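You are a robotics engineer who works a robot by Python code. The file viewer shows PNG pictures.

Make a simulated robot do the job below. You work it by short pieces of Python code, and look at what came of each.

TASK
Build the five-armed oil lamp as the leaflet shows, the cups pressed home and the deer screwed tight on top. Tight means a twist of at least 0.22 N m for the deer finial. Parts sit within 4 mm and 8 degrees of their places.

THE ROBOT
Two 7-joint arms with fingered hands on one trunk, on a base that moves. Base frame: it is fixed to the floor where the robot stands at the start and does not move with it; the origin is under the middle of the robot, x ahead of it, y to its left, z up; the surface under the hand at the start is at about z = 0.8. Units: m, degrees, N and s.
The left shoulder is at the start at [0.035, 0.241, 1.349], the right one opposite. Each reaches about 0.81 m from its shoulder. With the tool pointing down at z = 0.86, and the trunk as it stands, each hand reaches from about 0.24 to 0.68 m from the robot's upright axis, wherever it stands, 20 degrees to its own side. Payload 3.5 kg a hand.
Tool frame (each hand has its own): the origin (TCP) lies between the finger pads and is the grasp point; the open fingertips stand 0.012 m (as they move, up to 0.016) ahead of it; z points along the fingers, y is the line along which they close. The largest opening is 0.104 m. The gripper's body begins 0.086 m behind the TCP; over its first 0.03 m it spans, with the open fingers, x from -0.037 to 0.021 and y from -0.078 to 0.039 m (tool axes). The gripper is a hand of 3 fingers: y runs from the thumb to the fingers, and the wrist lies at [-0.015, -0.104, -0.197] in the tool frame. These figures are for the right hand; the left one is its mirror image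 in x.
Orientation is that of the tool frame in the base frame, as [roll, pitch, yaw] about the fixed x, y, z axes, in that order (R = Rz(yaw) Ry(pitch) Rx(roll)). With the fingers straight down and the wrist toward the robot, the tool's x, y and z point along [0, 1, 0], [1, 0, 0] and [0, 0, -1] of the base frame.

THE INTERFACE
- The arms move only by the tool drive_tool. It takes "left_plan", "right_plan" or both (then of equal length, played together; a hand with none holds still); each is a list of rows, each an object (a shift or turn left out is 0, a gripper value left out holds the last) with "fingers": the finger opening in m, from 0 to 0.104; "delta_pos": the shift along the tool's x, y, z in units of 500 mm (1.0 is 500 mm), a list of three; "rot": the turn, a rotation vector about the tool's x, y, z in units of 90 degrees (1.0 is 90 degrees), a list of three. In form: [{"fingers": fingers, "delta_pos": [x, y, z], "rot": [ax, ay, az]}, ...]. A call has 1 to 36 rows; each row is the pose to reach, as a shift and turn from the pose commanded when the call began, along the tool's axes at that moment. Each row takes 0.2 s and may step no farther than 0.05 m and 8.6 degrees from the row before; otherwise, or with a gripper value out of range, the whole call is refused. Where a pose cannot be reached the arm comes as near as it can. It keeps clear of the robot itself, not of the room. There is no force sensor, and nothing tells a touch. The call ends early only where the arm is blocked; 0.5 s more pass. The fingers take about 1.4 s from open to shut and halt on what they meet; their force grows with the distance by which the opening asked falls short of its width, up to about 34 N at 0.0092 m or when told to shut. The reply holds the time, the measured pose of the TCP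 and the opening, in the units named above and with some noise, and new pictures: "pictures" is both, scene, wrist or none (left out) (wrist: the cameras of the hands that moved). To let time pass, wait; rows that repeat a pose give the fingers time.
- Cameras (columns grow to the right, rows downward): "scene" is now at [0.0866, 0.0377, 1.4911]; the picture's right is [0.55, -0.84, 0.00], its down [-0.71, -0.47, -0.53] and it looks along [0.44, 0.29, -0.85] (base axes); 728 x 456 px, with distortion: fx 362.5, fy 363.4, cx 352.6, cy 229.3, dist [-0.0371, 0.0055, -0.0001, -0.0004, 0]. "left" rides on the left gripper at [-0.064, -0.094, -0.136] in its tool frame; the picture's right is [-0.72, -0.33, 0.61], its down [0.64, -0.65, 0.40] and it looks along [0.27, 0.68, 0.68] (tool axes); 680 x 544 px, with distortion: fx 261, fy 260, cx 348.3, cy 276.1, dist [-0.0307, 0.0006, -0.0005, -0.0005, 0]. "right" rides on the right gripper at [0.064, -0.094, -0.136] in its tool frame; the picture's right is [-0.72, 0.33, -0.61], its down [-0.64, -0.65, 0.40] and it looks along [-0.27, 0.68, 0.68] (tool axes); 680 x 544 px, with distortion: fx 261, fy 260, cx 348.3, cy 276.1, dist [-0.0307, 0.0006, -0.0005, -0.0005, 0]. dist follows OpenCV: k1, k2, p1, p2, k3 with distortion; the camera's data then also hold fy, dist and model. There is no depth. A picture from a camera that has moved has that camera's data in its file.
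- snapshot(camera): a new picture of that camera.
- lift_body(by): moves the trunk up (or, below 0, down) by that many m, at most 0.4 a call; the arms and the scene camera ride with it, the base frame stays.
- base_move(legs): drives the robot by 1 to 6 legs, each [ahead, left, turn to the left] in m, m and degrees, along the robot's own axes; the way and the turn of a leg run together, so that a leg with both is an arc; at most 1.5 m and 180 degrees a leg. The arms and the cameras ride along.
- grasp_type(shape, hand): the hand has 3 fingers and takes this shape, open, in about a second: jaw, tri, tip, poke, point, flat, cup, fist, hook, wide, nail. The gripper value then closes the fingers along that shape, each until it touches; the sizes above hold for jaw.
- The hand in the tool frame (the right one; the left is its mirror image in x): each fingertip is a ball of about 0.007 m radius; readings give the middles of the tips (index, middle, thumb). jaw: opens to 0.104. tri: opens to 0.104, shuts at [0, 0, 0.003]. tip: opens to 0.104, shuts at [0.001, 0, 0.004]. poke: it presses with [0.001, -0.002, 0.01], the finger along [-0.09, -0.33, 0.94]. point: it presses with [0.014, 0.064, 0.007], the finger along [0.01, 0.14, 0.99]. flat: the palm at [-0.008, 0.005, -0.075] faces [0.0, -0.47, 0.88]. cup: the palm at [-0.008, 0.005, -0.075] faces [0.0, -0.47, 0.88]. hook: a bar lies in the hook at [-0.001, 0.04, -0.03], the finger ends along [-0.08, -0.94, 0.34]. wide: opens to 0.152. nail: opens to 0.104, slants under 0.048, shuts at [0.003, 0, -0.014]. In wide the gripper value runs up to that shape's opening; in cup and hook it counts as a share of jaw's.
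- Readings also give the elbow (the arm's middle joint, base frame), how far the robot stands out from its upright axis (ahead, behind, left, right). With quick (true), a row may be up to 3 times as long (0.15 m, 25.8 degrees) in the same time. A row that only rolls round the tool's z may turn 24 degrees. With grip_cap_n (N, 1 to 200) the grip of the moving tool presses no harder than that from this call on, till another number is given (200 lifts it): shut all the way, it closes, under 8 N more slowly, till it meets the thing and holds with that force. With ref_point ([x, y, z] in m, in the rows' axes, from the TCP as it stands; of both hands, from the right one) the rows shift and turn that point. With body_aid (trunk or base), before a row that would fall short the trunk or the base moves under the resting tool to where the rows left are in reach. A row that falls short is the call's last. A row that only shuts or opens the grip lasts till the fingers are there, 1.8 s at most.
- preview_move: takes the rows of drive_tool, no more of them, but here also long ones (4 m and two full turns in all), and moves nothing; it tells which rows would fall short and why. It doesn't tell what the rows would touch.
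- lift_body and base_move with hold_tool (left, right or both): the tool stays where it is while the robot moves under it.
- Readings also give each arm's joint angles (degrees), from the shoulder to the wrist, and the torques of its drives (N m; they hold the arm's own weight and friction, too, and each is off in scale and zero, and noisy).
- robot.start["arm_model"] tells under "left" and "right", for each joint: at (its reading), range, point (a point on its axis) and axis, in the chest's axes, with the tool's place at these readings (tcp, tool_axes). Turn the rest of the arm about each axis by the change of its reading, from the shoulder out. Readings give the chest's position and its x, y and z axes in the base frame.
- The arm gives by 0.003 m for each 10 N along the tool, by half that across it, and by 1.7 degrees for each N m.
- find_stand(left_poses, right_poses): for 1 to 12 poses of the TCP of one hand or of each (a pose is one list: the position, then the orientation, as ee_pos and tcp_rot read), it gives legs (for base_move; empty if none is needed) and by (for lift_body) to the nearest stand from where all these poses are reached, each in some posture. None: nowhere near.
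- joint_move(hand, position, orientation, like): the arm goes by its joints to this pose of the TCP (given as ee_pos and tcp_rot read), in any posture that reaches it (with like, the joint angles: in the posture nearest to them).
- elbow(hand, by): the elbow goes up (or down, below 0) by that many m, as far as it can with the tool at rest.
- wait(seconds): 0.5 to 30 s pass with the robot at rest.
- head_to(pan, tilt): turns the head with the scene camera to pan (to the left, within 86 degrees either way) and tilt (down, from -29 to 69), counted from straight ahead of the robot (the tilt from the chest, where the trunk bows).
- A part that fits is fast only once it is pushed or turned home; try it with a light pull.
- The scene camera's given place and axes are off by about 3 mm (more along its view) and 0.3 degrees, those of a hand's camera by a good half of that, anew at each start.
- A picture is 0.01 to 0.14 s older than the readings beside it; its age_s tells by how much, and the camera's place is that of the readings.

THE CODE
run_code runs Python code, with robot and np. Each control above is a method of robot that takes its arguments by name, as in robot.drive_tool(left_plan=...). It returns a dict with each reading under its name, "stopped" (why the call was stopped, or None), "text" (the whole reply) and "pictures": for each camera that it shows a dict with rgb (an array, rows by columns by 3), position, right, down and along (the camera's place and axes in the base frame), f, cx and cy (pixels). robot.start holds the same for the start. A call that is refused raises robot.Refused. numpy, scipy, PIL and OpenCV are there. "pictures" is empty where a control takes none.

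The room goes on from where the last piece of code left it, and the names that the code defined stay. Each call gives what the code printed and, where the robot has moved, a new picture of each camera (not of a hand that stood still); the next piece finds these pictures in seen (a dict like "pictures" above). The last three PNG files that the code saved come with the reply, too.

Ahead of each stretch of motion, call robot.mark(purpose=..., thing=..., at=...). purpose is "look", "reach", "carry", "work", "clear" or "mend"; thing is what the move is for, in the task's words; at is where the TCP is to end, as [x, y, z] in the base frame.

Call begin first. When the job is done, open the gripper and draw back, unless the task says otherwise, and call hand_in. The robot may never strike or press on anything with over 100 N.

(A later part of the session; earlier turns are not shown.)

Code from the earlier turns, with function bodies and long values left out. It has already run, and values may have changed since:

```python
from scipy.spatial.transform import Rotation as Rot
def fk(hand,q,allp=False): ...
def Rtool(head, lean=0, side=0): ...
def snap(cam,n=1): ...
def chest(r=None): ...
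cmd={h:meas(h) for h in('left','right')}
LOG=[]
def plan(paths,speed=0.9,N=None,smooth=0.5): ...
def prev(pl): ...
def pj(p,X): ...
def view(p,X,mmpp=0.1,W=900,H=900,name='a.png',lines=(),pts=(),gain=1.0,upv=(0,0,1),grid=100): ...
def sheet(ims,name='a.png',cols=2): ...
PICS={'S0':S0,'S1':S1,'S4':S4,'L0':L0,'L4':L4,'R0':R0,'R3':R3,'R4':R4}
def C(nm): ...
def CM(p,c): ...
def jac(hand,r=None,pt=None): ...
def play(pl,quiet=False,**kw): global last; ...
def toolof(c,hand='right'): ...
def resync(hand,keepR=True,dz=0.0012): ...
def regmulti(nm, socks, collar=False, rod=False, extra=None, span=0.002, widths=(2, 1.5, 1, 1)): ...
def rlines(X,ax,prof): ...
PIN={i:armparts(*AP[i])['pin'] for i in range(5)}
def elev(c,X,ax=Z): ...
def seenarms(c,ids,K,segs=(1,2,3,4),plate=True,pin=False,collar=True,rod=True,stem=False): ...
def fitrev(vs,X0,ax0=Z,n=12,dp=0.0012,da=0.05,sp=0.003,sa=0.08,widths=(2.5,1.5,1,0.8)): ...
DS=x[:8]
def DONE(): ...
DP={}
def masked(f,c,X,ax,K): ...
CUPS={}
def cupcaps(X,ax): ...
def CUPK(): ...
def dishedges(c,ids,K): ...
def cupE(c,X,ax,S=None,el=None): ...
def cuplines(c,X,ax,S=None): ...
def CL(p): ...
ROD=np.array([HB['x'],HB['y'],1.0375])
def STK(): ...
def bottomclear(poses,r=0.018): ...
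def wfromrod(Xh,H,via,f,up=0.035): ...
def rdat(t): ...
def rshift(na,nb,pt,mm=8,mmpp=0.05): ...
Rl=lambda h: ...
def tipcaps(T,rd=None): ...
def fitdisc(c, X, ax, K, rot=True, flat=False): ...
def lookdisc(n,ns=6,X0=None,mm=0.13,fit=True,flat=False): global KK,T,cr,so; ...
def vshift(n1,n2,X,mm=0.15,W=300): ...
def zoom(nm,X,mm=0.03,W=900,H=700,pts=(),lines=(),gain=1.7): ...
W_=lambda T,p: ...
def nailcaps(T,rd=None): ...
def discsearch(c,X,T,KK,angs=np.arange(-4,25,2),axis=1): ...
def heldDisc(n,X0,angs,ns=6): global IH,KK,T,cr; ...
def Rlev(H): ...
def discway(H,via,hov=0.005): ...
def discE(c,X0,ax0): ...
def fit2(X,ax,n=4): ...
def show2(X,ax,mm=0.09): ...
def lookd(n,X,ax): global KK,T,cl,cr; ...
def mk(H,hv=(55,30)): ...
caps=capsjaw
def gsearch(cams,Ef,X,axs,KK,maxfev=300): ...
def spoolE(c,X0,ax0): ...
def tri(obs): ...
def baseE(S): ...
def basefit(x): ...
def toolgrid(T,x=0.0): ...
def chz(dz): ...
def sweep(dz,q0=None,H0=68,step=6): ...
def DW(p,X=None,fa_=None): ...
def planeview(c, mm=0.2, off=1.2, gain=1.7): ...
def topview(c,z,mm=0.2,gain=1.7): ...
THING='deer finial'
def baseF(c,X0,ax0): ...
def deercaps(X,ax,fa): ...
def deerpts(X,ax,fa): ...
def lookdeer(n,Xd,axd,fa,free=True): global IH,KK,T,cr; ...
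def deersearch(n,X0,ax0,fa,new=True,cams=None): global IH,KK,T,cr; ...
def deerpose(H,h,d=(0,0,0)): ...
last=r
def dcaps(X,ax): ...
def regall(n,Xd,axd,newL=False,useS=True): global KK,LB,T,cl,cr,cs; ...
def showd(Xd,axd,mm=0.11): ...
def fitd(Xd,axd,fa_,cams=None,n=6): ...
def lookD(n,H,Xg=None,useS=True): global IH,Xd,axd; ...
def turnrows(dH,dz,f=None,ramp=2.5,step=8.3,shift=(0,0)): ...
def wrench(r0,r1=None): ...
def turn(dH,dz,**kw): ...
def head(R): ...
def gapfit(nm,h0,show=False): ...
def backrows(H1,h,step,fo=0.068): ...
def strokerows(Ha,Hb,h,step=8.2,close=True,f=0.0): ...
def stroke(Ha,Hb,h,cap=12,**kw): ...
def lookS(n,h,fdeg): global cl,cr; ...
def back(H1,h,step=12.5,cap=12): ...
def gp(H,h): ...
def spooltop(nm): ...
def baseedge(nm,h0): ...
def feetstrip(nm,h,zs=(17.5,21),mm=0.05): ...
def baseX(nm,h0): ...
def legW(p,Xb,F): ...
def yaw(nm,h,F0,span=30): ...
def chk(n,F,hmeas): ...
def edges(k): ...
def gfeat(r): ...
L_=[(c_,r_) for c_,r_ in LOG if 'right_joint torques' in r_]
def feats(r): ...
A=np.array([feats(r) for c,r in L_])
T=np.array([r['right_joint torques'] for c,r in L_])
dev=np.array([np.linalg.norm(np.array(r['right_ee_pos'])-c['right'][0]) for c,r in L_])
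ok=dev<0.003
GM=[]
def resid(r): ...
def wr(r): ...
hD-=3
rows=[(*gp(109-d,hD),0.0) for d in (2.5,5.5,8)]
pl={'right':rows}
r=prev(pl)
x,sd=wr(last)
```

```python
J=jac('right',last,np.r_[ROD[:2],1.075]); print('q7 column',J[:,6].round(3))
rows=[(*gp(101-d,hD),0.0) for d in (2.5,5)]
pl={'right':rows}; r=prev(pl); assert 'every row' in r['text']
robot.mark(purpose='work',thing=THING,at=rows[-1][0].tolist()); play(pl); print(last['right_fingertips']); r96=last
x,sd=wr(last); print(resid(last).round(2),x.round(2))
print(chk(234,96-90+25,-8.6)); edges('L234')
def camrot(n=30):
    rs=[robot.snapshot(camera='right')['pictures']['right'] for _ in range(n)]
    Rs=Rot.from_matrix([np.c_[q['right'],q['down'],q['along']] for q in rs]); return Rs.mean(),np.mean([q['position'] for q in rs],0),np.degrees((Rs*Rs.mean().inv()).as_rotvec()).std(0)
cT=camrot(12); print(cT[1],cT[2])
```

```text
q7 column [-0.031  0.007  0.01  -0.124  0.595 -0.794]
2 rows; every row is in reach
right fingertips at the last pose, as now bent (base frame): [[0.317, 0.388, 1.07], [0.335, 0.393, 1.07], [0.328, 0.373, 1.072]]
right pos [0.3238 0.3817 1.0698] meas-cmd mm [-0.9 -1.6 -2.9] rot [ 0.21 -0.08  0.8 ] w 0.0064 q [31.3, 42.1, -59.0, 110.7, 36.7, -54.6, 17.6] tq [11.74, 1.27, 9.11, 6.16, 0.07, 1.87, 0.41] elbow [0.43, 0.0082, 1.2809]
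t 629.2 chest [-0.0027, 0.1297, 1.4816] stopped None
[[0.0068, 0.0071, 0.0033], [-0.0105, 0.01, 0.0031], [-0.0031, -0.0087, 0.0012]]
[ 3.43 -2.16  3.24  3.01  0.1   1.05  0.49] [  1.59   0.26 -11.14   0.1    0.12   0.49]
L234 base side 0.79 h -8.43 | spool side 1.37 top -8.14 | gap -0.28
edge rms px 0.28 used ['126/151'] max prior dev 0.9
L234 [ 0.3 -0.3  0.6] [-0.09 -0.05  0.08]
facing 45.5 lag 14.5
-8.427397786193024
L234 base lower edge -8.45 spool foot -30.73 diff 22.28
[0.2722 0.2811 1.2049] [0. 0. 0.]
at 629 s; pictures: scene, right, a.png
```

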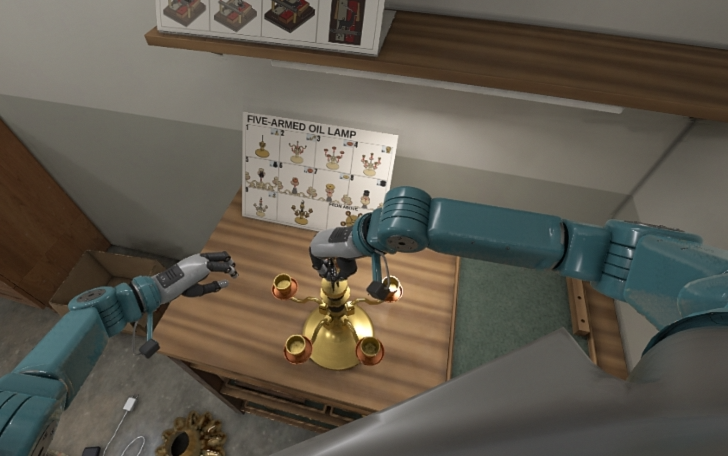

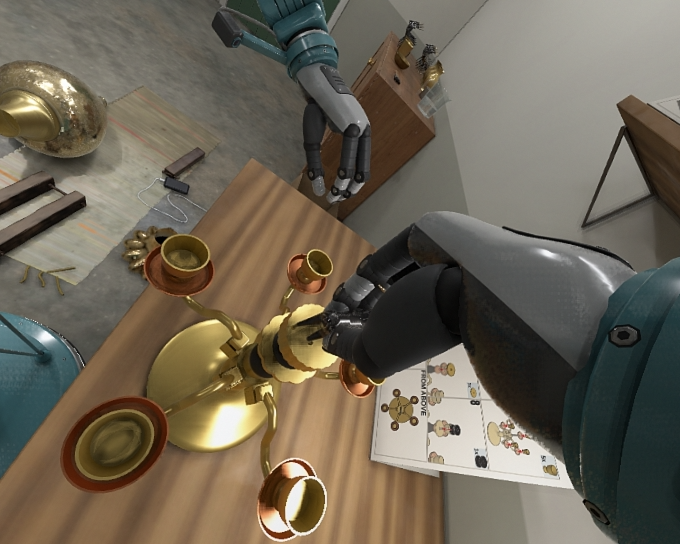

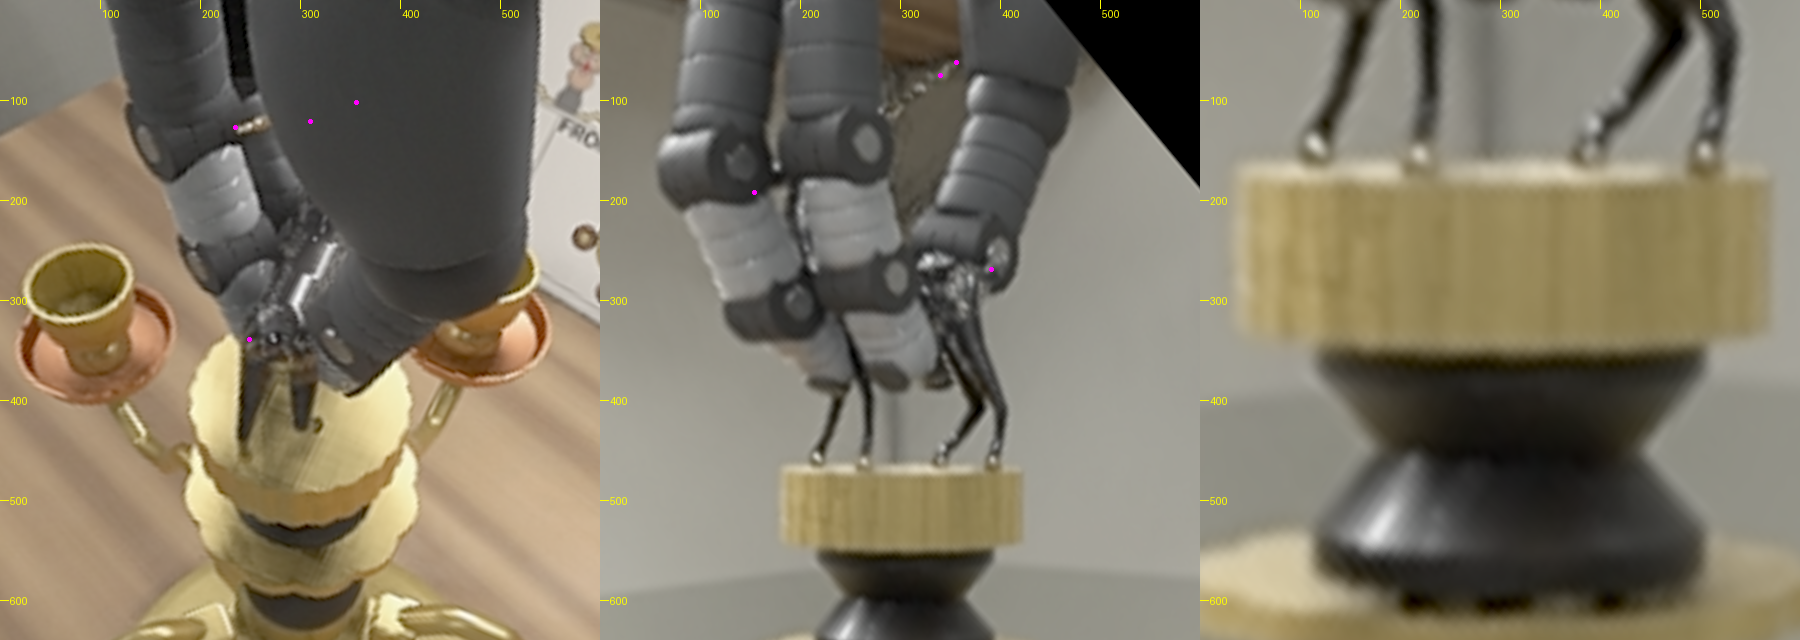

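```python
X0,R0=cmd['right']
rows=[(X0,R0,0.03),(X0,R0,0.052),(X0,R0,0.072)]
robot.mark(purpose='clear',thing=THING,at=(X0+[0,0,0.085]).tolist()); play({'right':rows}); r96o=last
print(last['right_fingertips'])
x,sd=wr(last); print(resid(last).round(2),x.round(2), 'diff',(wr(r96)[0]-x).round(2))
cO=camrot(2); print('give deg',np.degrees((cT[0]*cO[0].inv()).as_rotvec()).round(2),(cT[1]-cO[1])*1000)
print(chk(235,96-90+25,-8.6)); edges('L235')
```

```text
right pos [0.3238 0.3827 1.074 ] meas-cmd mm [-0.9 -0.6  1.3] rot [ 0.21 -0.08  0.1 ] w 0.0703 q [31.4, 41.9, -58.8, 111.2, 36.3, -55.7, 18.5] tq [8.63, 3.38, 5.81, 3.1, -0.01, 0.8, -0.08] elbow [0.4307, 0.0145, 1.2823]
t 631.6 chest [-0.0051, 0.1288, 1.4825] stopped None
[[0.006, 0.0419, 0.0037], [-0.0111, 0.0429, 0.0029], [0.0003, -0.0447, 0.0032]]
[ 0.3  -0.01 -0.05 -0.04  0.03 -0.01 -0.  ] [-0.06 -0.08 -0.04  0.04 -0.03 -0.03] diff [  1.66   0.33 -11.11   0.06   0.15   0.52]
give deg [0.12 0.14 0.75] [ 1.3 -1.3 -3.8]
L235 base side 0.20 h -8.57 | spool side 0.76 top -8.24 | gap -0.33
edge rms px 0.32 used ['130/151'] max prior dev 0.6
L235 [ 0.4 -0.4  0.2] [-0.04 -0.06  0.05]
facing 46.5 lag 15.5
-8.568351041460662
L235 base lower edge -8.57 spool foot -30.94 diff 22.37
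at 632 s; pictures: scene, right, a.png
```

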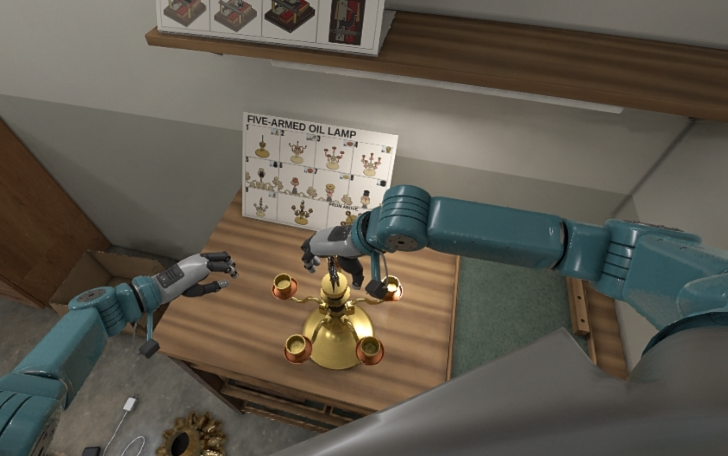

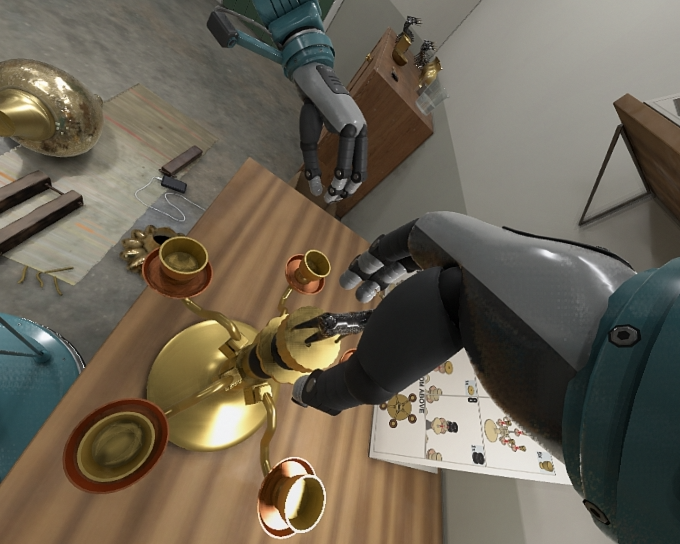

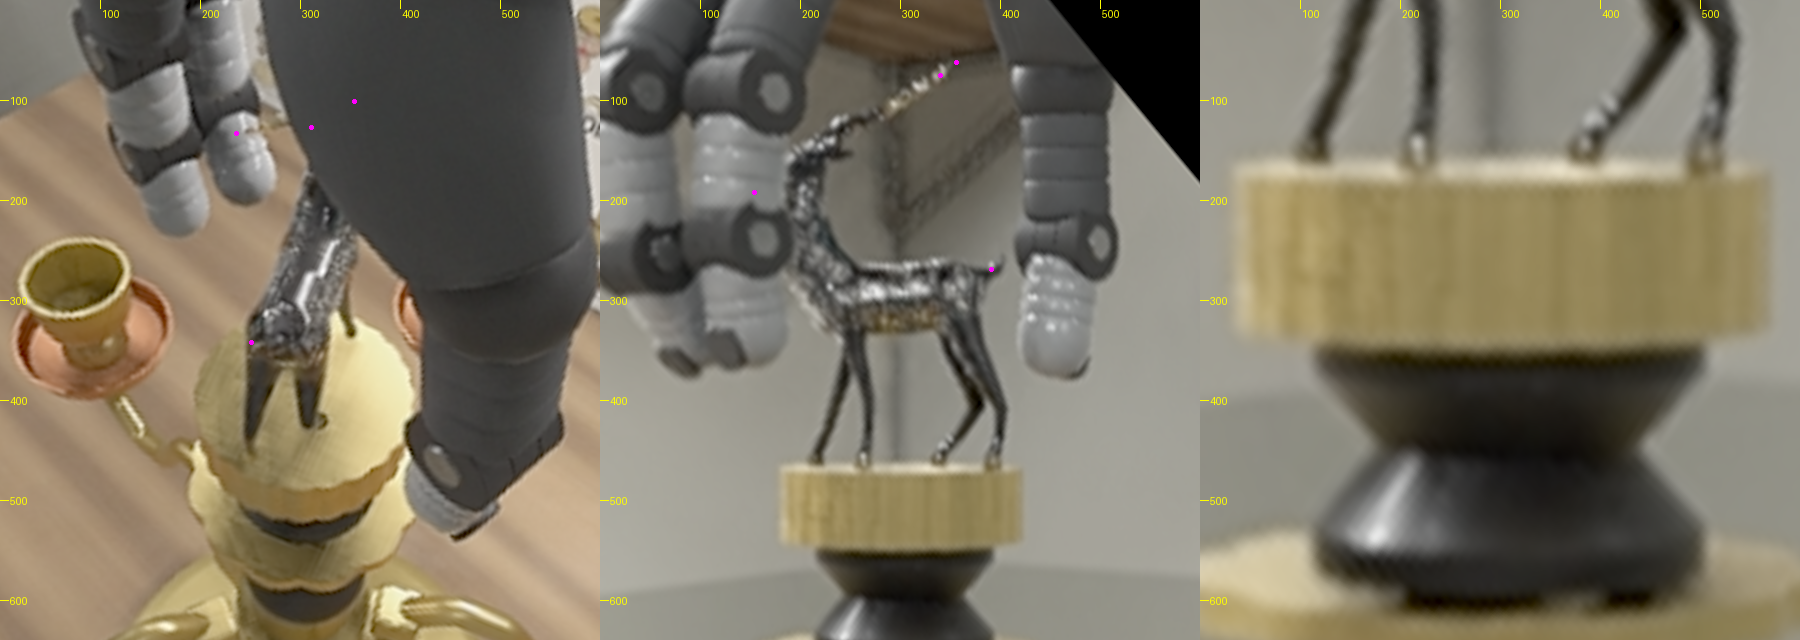

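```python
resync('left')
X0,R0=cmd['right']; XL,RL=cmd['left']
wR=[(X0+[0,0,0.05],R0,0.08),(X0+[0,0,0.095],R0,0.08),(np.array([0.385,0.25,1.185]),Rtool(80,6),0.08),(np.array([0.40,0.16,1.16]),Rtool(70,10),0.08)]
wL=[(np.array([0.135,0.585,1.06]),Rtool(-2,30),0.08)]
pl=plan({'right':wR,'left':wL},speed=0.8); r=prev(pl)
for (X,R,f),(X2,R2,f2) in zip(pl['right'],pl['left']): print(X.round(3),'%.0f'%head(R),round(f,3),'|',X2.round(3),round(f2,3))
```

```text
left meas [0.2358 0.5873 0.9934] R-cmd [ 0.02 -0.14 -0.16]
11 rows; right hand would fall short: row 8, 9, 10, 11 (row 8: joint 4 at its end (1 is at the shoulder); short by 0.02 m and 2.0 degrees; the last pose is in reach with the trunk moved by 0.05 m; with body_aid the robot looks for a place from which the rows are in reach)
left fingertips at the last pose, as now bent (base frame): [[0.149, 0.579, 1.065], [0.15, 0.596, 1.065], [0.126, 0.585, 1.052]]
right fingertips at the last pose, as now bent (base frame): [[0.408, 0.2, 1.164], [0.424, 0.195, 1.164], [0.385, 0.118, 1.15]]
[0.325 0.383 1.082] 96 0.073 | [0.233 0.587 0.996] 0.014
[0.325 0.383 1.106] 96 0.077 | [0.225 0.587 1.001] 0.019
[0.326 0.381 1.142] 96 0.08 | [0.214 0.587 1.009] 0.027
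[0.335 0.36  1.168] 93 0.08 | [0.203 0.587 1.016] 0.034
[0.35  0.328 1.175] 89 0.08 | [0.191 0.586 1.024] 0.042
[0.365 0.295 1.179] 85 0.08 | [0.18  0.586 1.031] 0.05
[0.379 0.261 1.182] 81 0.08 | [0.168 0.586 1.038] 0.058
[0.388 0.226 1.178] 77 0.08 | [0.157 0.586 1.046] 0.065
[0.395 0.191 1.169] 73 0.08 | [0.145 0.585 1.053] 0.073
[0.399 0.169 1.162] 71 0.08 | [0.138 0.585 1.058] 0.078
[0.4  0.16 1.16] 70 0.08 | [0.135 0.585 1.06 ] 0.08
at 632 s; pictures: scene
```

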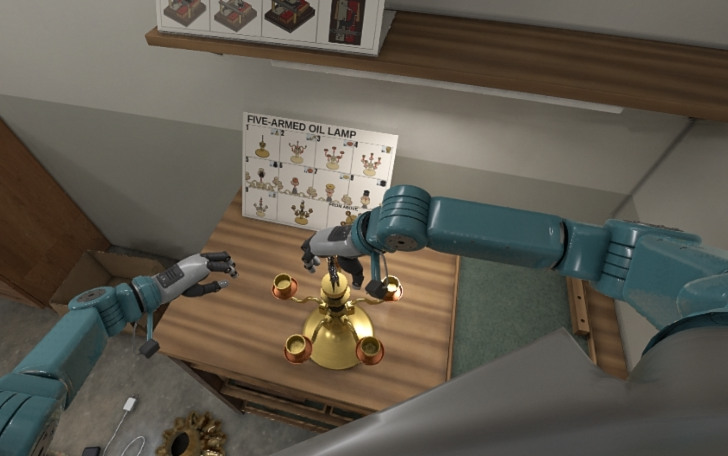

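```python
wR=[(X0+[0,0,0.05],R0,0.08),(X0+[0,0,0.10],R0,0.08),(np.array([0.42,0.29,1.175]),Rtool(88,0),0.08),(np.array([0.50,0.21,1.12]),Rtool(78,0),0.08)]
pl=plan({'right':wR,'left':wL},speed=0.8); r=prev(pl)
for (X,R,f) in pl['right']: print(X.round(3),'%.0f'%head(R),'r %.3f'%np.linalg.norm(X[:2]-ROD[:2]))
assert 'every row' in r['text']
robot.mark(purpose='clear',thing='five-armed oil lamp',at=pl['right'][-1][0].tolist()); play(pl)
```

```text
11 rows; every row is in reach
left fingertips at the last pose, as now bent (base frame): [[0.149, 0.579, 1.065], [0.15, 0.596, 1.065], [0.126, 0.585, 1.052]]
right fingertips at the last pose, as now bent (base frame): [[0.502, 0.251, 1.116], [0.519, 0.248, 1.116], [0.49, 0.166, 1.117]]
[0.325 0.383 1.082] 96 r 0.002
[0.325 0.383 1.108] 96 r 0.003
[0.326 0.382 1.146] 96 r 0.005
[0.345 0.363 1.171] 94 r 0.031
[0.373 0.336 1.174] 92 r 0.069
[0.4   0.309 1.174] 90 r 0.108
[0.428 0.282 1.167] 87 r 0.146
[0.453 0.257 1.152] 84 r 0.182
[0.478 0.232 1.135] 81 r 0.217
[0.494 0.216 1.124] 79 r 0.240
[0.5  0.21 1.12] 78 r 0.249
right pos [0.4997 0.2097 1.1202] meas-cmd mm [-0.3 -0.3  0.2] rot [-0.1   0.02  0.1 ] w 0.0801 q [17.4, 86.3, -48.9, 118.5, 55.6, -28.7, 22.2] tq [5.57, 9.48, 6.49, 1.08, -0.06, 0.69, -0.04] elbow [0.4656, -0.1412, 1.4482]
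left pos [0.1367 0.5856 1.0625] meas-cmd mm [1.7 0.6 2.5] rot [-0.11 -0.2   0.2 ] w 0.081 q [19.2, 41.1, -41.9, 86.5, 109.4, -28.8, -74.1] tq [10.25, 6.85, 4.38, 3.54, 0.51, 0.15, -0.04] elbow [-0.2833, 0.4688, 1.2624]
t 634.3 chest [-0.0043, 0.1285, 1.4824] stopped None
at 634 s; pictures: scene, right, left
```

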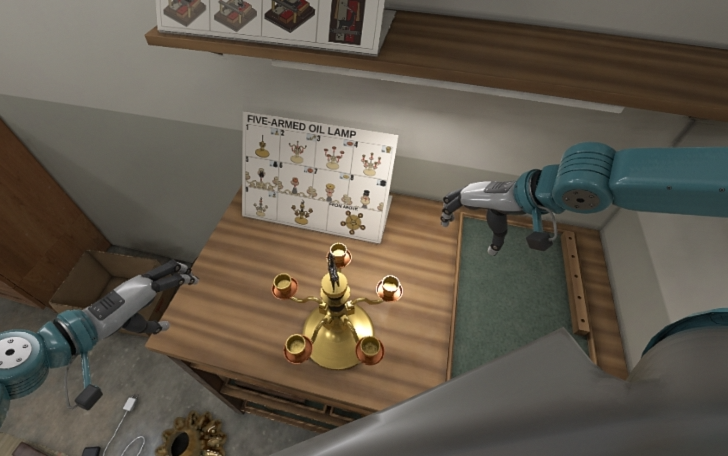

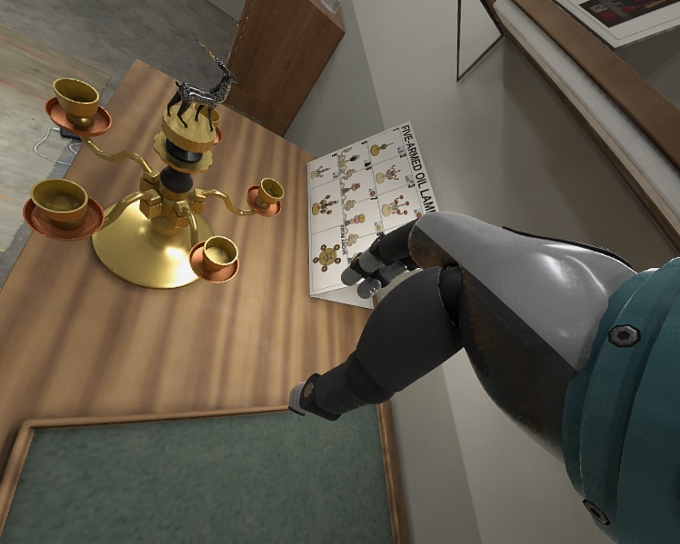

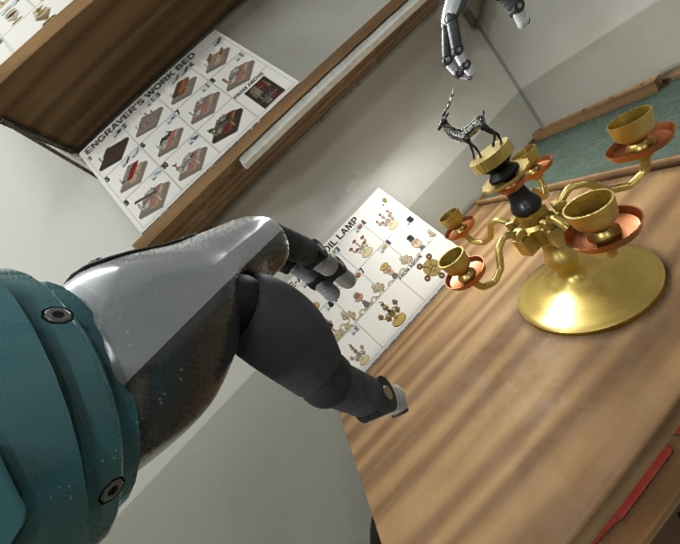

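```python
PICS['R236']=snap('right',8); PICS['L236']=snap('left',8)
cr=C('R236'); cl=C('L236')
cs=C('L235') if False else CL(PICS['L235'])
P_=np.array([np.array(p) for p in PIN]) if not isinstance(PIN,dict) else np.array(list(PIN.values()))
print(P_)
sheet([view(cr,ROD+[0,0,-0.07],0.42,950,900,None,gain=1.4)['im'],view(cl,ROD+[0,0,-0.07],0.42,950,900,None,gain=1.3)['im']],'a.png',2)
view(cs,ROD+[0,0,-0.06],0.36,1500,1100,'b.png',gain=1.3)
```

```text
[[0.2969 0.4978 0.9548]
 [0.4228 0.4457 0.9551]
 [0.4117 0.31   0.9554]
 [0.28   0.2783 0.9554]
 [0.2082 0.3951 0.9549]]
at 634 s; pictures: a.png, b.png
```

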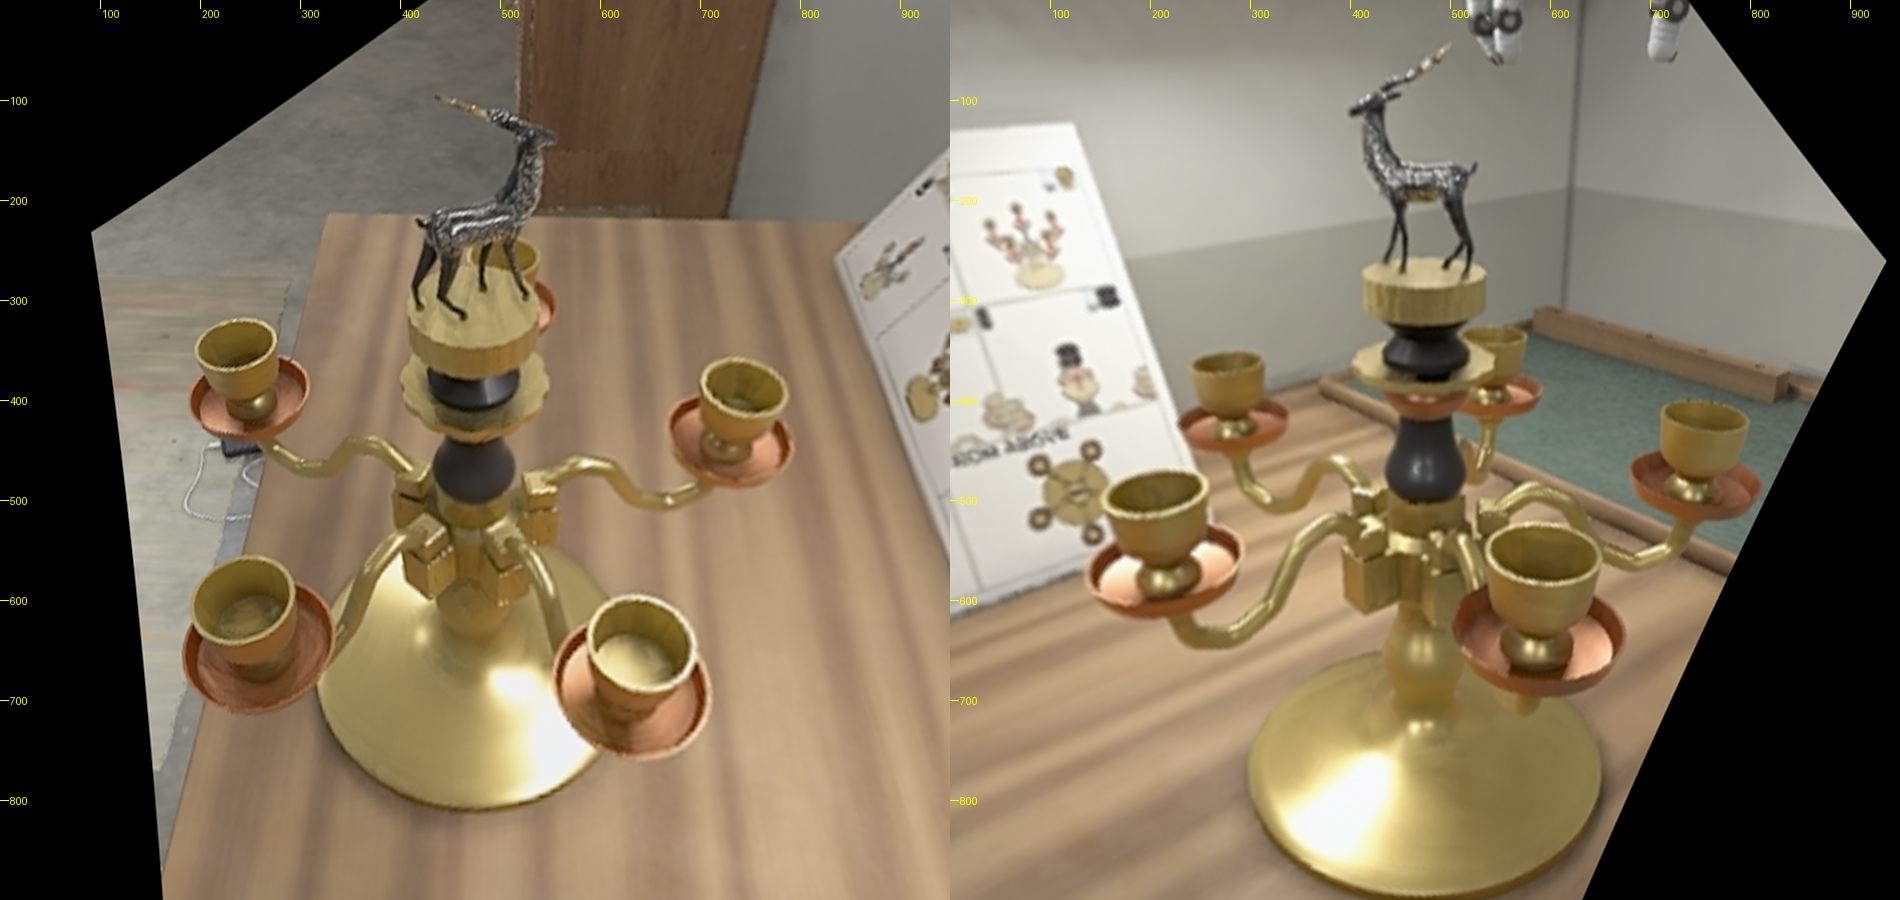

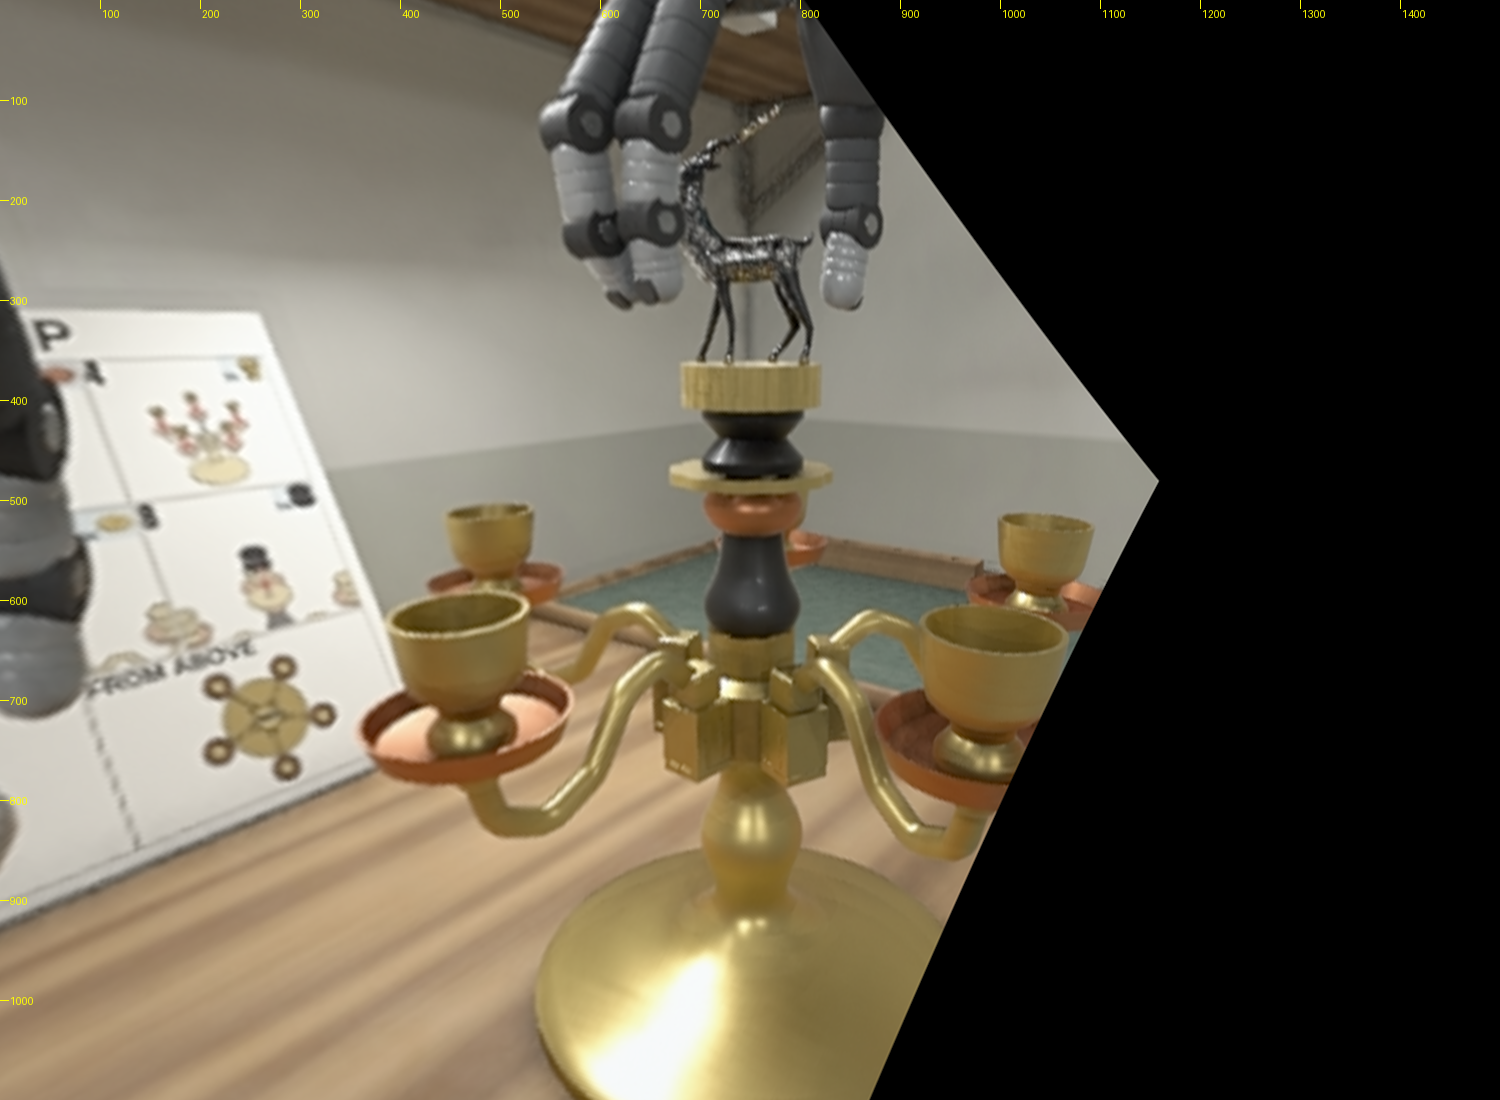

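```python
K2=DONE()+CUPK()+STK(); K1=CUPK()+STK(); cc=[]
for nm,t in (('R236','R'),('L236','L')):
    c_=CM(PICS[nm],t); e1=seenarms(c_,range(5),K2,collar=False,rod=False); e2=dishedges(c_,range(5),K1)
    cc.append(regmulti(nm,(),extra=lambda c:list(e1(c))+list(e2(c)),span=0.004))
for i in range(5):
    X,ax=CUPS[i]; K3=[k for j,v in CUPS.items() if j!=i for k in cupcaps(*v)]+STK()+[(ROD-[0,0,0.008],ROD+[0,0,0.06],0.026)]
    try:
        X2,ax2=fitrev([(c,masked(lambda c,X,ax,el=elev(c,X+ax*0.03,ax):cupE(c,X,ax,el=el),c,X,ax,K3)) for c in cc],X,ax,n=6,dp=0.0008,da=0.02)
        print('cup',i,'shift mm',((X2-X)*1000).round(1),'tilt %.1f'%np.degrees(np.arccos(ax2[2])),'above pin datum %.1f'%((X2-PIN[i])[2]*1000))
    except Exception as e: print(i,e)
sheet([view(c,ROD+[0,0,-0.07],0.36,950,700,None,gain=1.3,lines=[l for i in range(5) for l in cuplines(c,*CUPS[i])])['im'] for c in cc],'a.png',2)
```

```text
edge rms px 0.34 used ['212/272'] max prior dev 1.2
R236 [0.6 0.5 0. ] [-0.14  0.04  0.1 ]
edge rms px 0.31 used ['250/321'] max prior dev 1.5
L236 [-0.5  0.4 -2.3] [-0.11 -0.01 -0.12]
0 OpenCV(4.12.0) /io/opencv/modules/imgproc/src/imgwarp.cpp:1703: error: (-215:Assertion failed) !_map1.empty() in function 'remap'

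scores [35.9, 35.8, 35.7, 35.7, 34.8, 34.7] sd [0.23 0.19 0.11] [0.4 0.3]
cup 1 shift mm [-1.  -2.   0.2] tilt 6.0 above pin datum -9.5
scores [34.4, 33.5, 33.5, 33.5, 33.5, 33.3] sd [0.18 0.16 0.13] [0.3 0.3]
cup 2 shift mm [ 0.5 -0.1  1.2] tilt 2.9 above pin datum -9.4
scores [25.8, 25.7, 24.3, 24.2, 23.9, 22.4] sd [0.12 0.13 0.07] [0.2 0.2]
cup 3 shift mm [-0.2  0.1  0.4] tilt 2.1 above pin datum -10.2
scores [38.6, 38.4, 38.1, 38.0, 37.8, 36.2] sd [0.13 0.12 0.06] [0.2 0.2]
cup 4 shift mm [-0.4 -0.1  0.3] tilt 0.6 above pin datum -10.2
at 634 s; pictures: a.png
```

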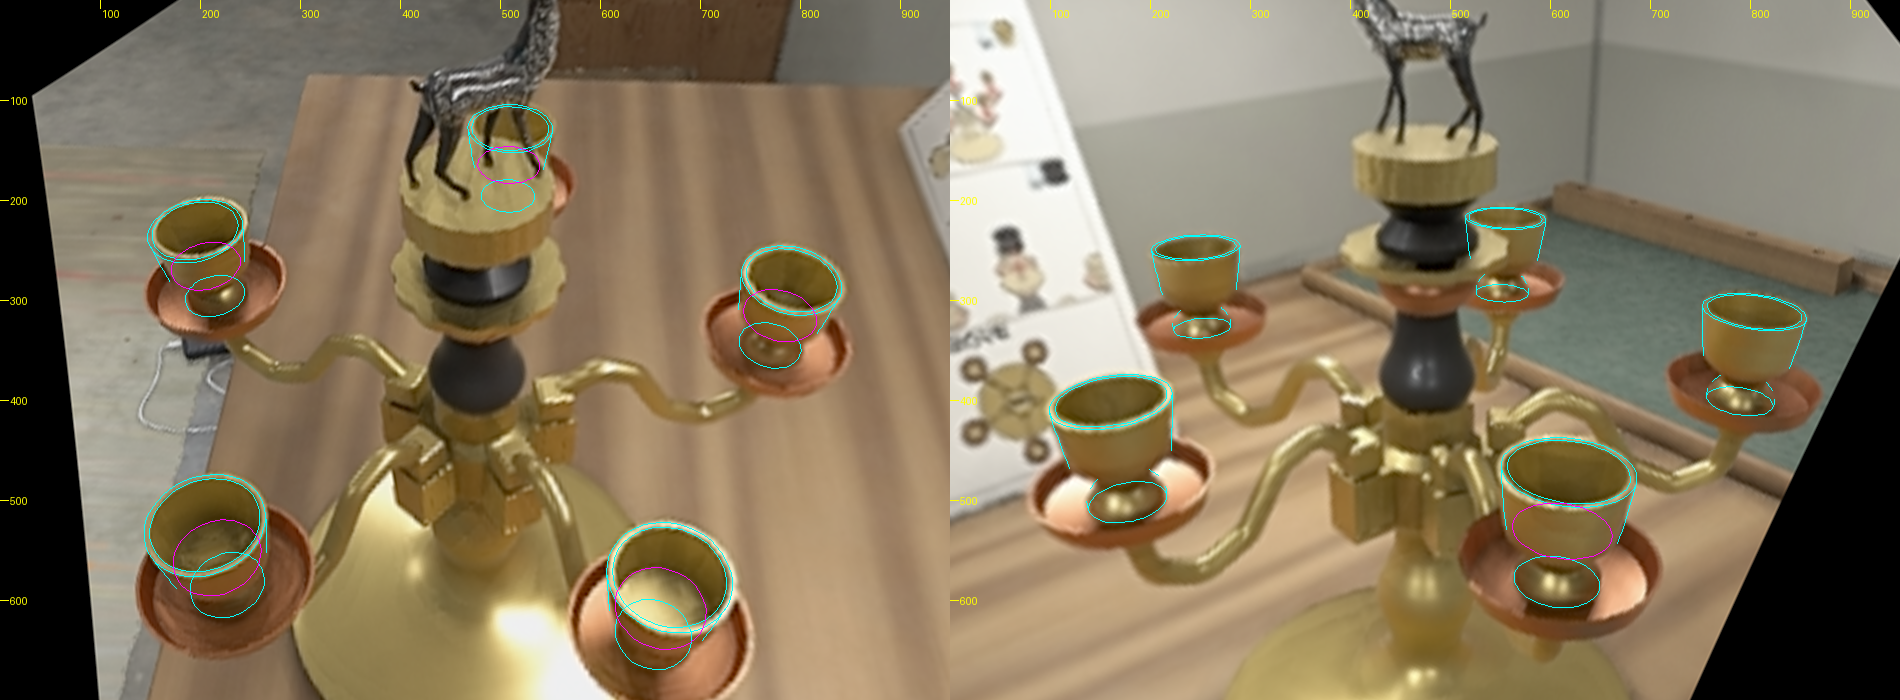

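```python
for i in range(5): print(i,'stored tilt %.1f'%np.degrees(np.arccos(CUPS[i][1][2])),((CUPS[i][0]-PIN[i])*1000).round(1))
X,ax=CUPS[1]
ims=[]
for c in cc:
    ims.append(view(c,X+ax*0.015,0.075,480,480,None,gain=1.3)['im']); ims.append(view(c,X+ax*0.015,0.075,480,480,None,gain=1.3,lines=cuplines(c,X,ax))['im'])
sheet(ims,'a.png',4)
K3=[k for j,v in CUPS.items() if j!=1 for k in cupcaps(*v)]+STK()
X2,ax2=fitrev([(c,masked(lambda c,X,ax,el=elev(c,X+ax*0.03,ax):cupE(c,X,ax,el=el),c,X,ax,K3)) for c in cc],X,ax,n=8,dp=0.0003,da=0.01)
print(((X2-X)*1000).round(1),np.degrees(np.arccos(ax2[2])))
```

```text
0 stored tilt 1.8 [  0.2  -0.3 -10.8]
1 stored tilt 1.8 [ 0.1  0.3 -9.7]
2 stored tilt 1.8 [ -0.2   0.3 -10.6]
3 stored tilt 1.8 [ -1.    0.7 -10.5]
4 stored tilt 2.4 [ -0.4  -0.1 -10.5]
scores [35.8, 35.7, 35.7, 35.7, 35.7, 35.7, 35.7, 35.6] sd [0.23 0.19 0.11] [0.4 0.3]
[-0.9 -2.   0.2] 5.891988655014684
at 634 s; pictures: a.png
```

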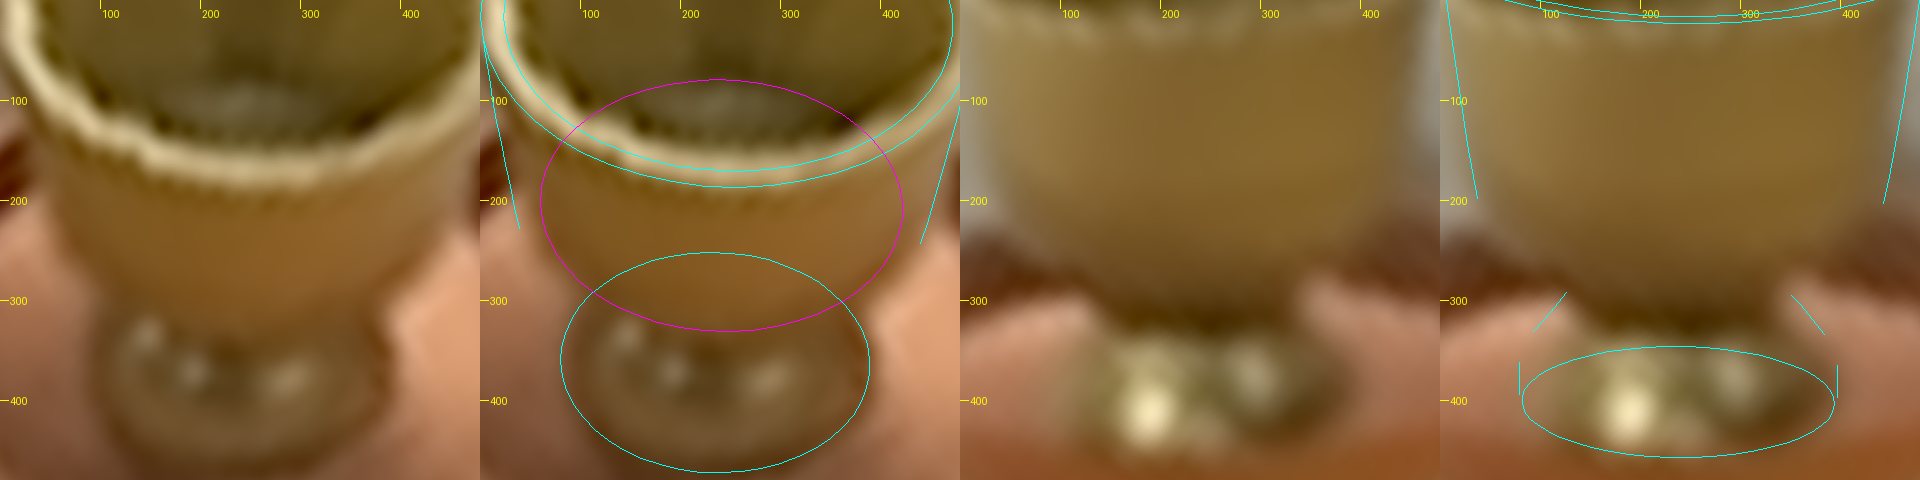

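```python
cams=[]
for nm in ('R223','R225','R226','R227','R228','R229','R230','R234','R235'):
    c_=CM(PICS[nm],'R'); T_=toolof(c_); K1=caps(T_)+CUPK()+STK()+[(ROD-[0,0,0.008],ROD+[0,0,0.06],0.026)]; K2=K1+DONE()
    e1=seenarms(c_,range(5),K2,collar=False,rod=False); e2=dishedges(c_,range(5),K1)
    try: cams.append((regmulti(nm,(),extra=lambda c:list(e1(c))+list(e2(c)),span=0.003),caps(T_)))
    except Exception as e: print(nm,e)
for i in range(5):
    X,ax=CUPS[i]; K3=[k for j,v in CUPS.items() if j!=i for k in cupcaps(*v)]+STK()+[(ROD-[0,0,0.008],ROD+[0,0,0.06],0.026)]
    L=[]
    for c,kk in cams:
        f=masked(lambda c,X,ax,el=elev(c,X+ax*0.03,ax):cupE(c,X,ax,el=el),c,X,ax,K3+kk)
        uv=pj(c,(X+ax*0.03)[None])[0]
        try: n=len(f(c,X,ax)[0])
        except Exception as e: n=-1
        if n>40 and 30<uv[0]<400 and 30<uv[1]<500: L.append((c,f))
    if len(L)<2: print(i,'too few',len(L)); continue
    X2,ax2=fitrev(L,X,ax,n=4,dp=0.0005,da=0.015)
    print('cup',i,len(L),'views shift mm',((X2-X)*1000).round(1),'tilt %.1f'%np.degrees(np.arccos(ax2[2])),'vs pin',((X2-PIN[i])*1000).round(1))
```

```text
edge rms px 0.33 used ['133/207'] max prior dev 1.5
R223 [ 1.1 -0.4 -0.8] [0.19 0.17 0.04]
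edge rms px 0.37 used ['169/210'] max prior dev 1.3
R225 [ 0.6 -1.3 -0.3] [-0.04 -0.15  0.04]
edge rms px 0.33 used ['151/206'] max prior dev 2.5
R226 [-0.8 -1.2 -0.6] [-0.01 -0.03 -0.3 ]
edge rms px 0.33 used ['202/263'] max prior dev 2.6
R227 [-0.4 -1.7 -0.6] [-0.15 -0.09 -0.31]
edge rms px 0.33 used ['173/240'] max prior dev 1.6
R228 [-0.5 -0.7  1.1] [-0.1   0.19  0.01]
edge rms px 0.29 used ['172/257'] max prior dev 1.1
R229 [-1.   0.3  0.2] [ 0.08  0.13 -0.02]
edge rms px 0.29 used ['113/190'] max prior dev 0.6
R230 [ 0.1 -0.1 -0.6] [0.02 0.07 0.08]
edge rms px 0.36 used ['179/254'] max prior dev 1.7
R234 [ 0.4 -1.  -0.5] [ 0.01  0.21 -0.04]
edge rms px 0.35 used ['169/257'] max prior dev 1.6
R235 [ 0.4 -2.5 -0.4] [-0.12  0.08 -0.05]
scores [41.3, 41.3, 41.3, 40.9] sd [0.11 0.12 0.14] [0.2 0.1]
cup 0 5 views shift mm [-0.5  1.1  0.8] tilt 2.6 vs pin [ -0.3   0.9 -10. ]
scores [40.8, 40.0, 40.0, 39.9] sd [0.12 0.11 0.12] [0.2 0.2]
cup 1 4 views shift mm [ 0.9  0.6 -1.4] tilt 1.0 vs pin [  1.    0.8 -11.2]
scores [38.5, 37.3, 35.7, 34.4] sd [0.12 0.1  0.12] [0.2 0.2]
cup 2 4 views shift mm [-0.1 -0.6  2. ] tilt 2.3 vs pin [-0.3 -0.4 -8.6]
scores [26.7, 26.7, 26.2, 24.0] sd [0.07 0.09 0.08] [0.1 0.2]
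cup 3 7 views shift mm [-0.3 -1.4  0.8] tilt 1.3 vs pin [-1.3 -0.7 -9.8]
scores [35.7, 35.4, 35.1, 35.1] sd [0.07 0.07 0.07] [0.1 0.1]
cup 4 9 views shift mm [-0.3 -0.6  1.5] tilt 1.5 vs pin [-0.7 -0.7 -9. ]
at 634 s; pictures: none, as the robot has not moved
```

```python
ims=[]
for i,c in ((2,cc[0]),(3,cc[0]),(4,cc[0]),(1,cc[0]),(2,cc[1]),(3,cc[1]),(4,cc[1]),(0,cc[1])):
    X,ax=CUPS[i]; d=np.linalg.norm(c['position']-X)
    ims.append(view(c,X+ax*0.015,0.07/d*1.0*0.9,480,480,None,gain=1.3,lines=cuplines(c,X,ax)+rlines(*DP[i],[(DS[3],DS[4])]))['im'])
sheet(ims,'a.png',4)
```

```text
at 634 s; pictures: a.png
```

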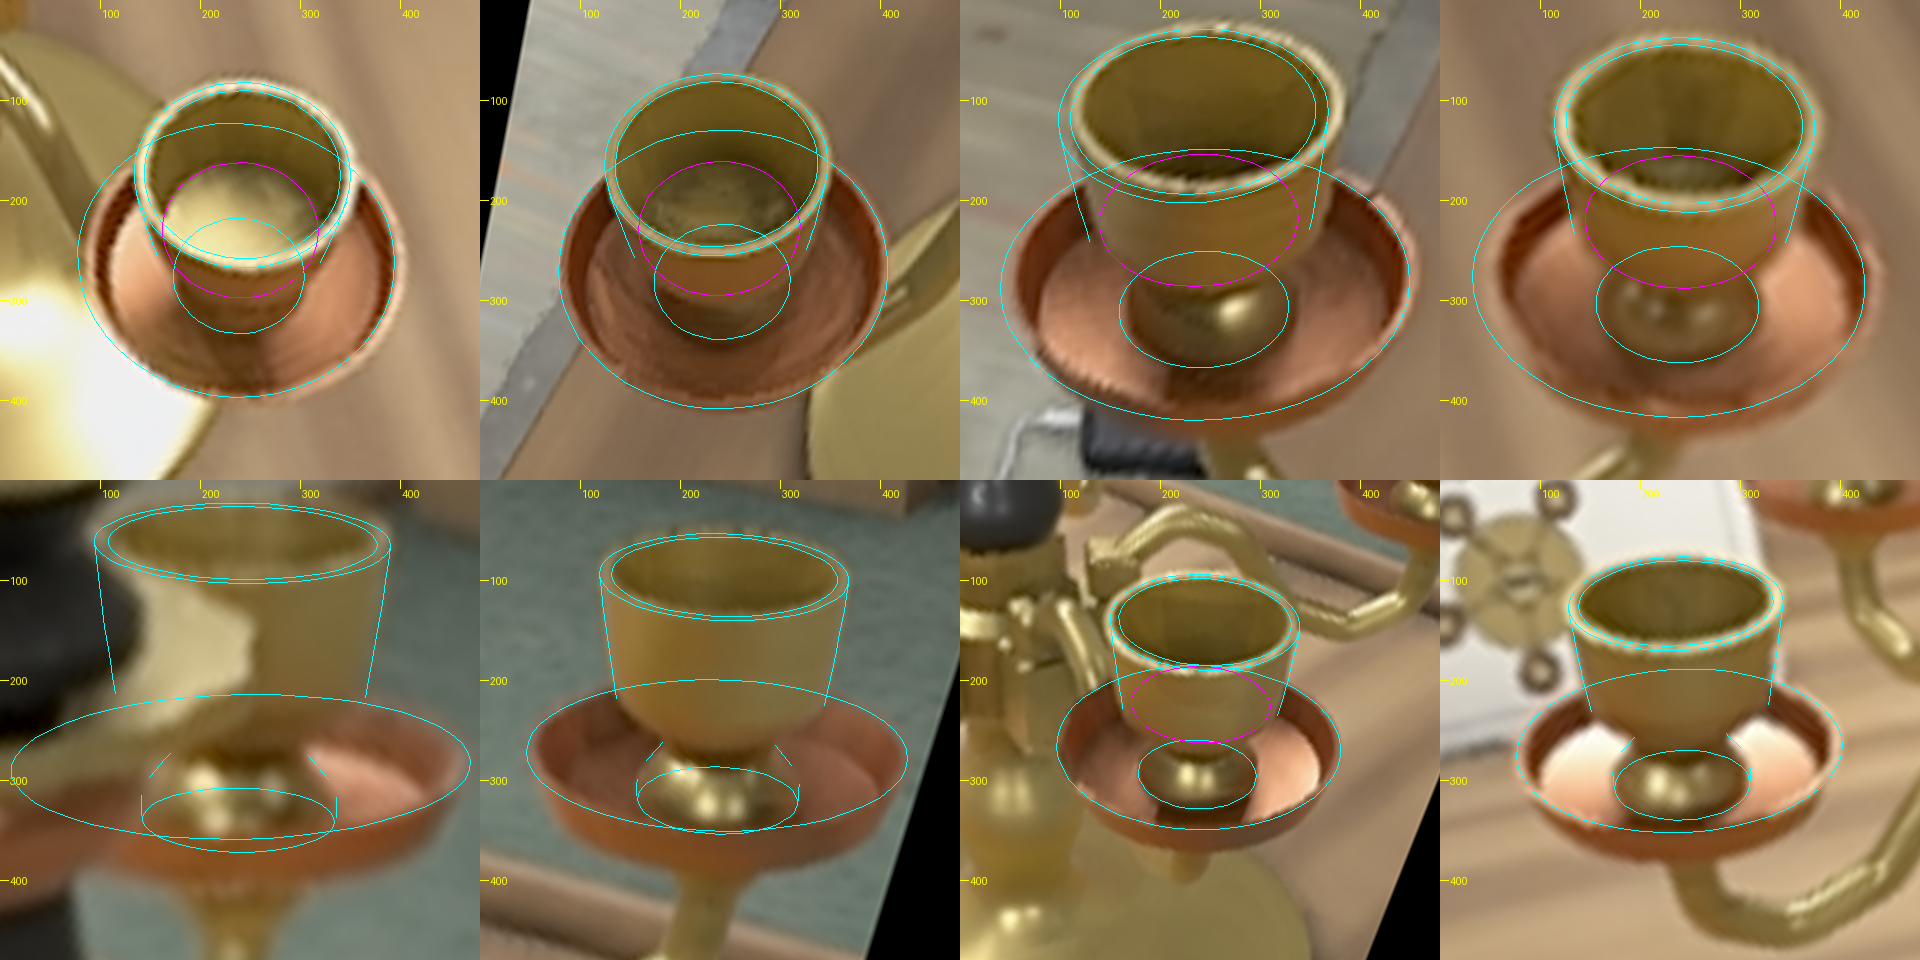

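Request:
hand_in()

```text
Handed in.
```

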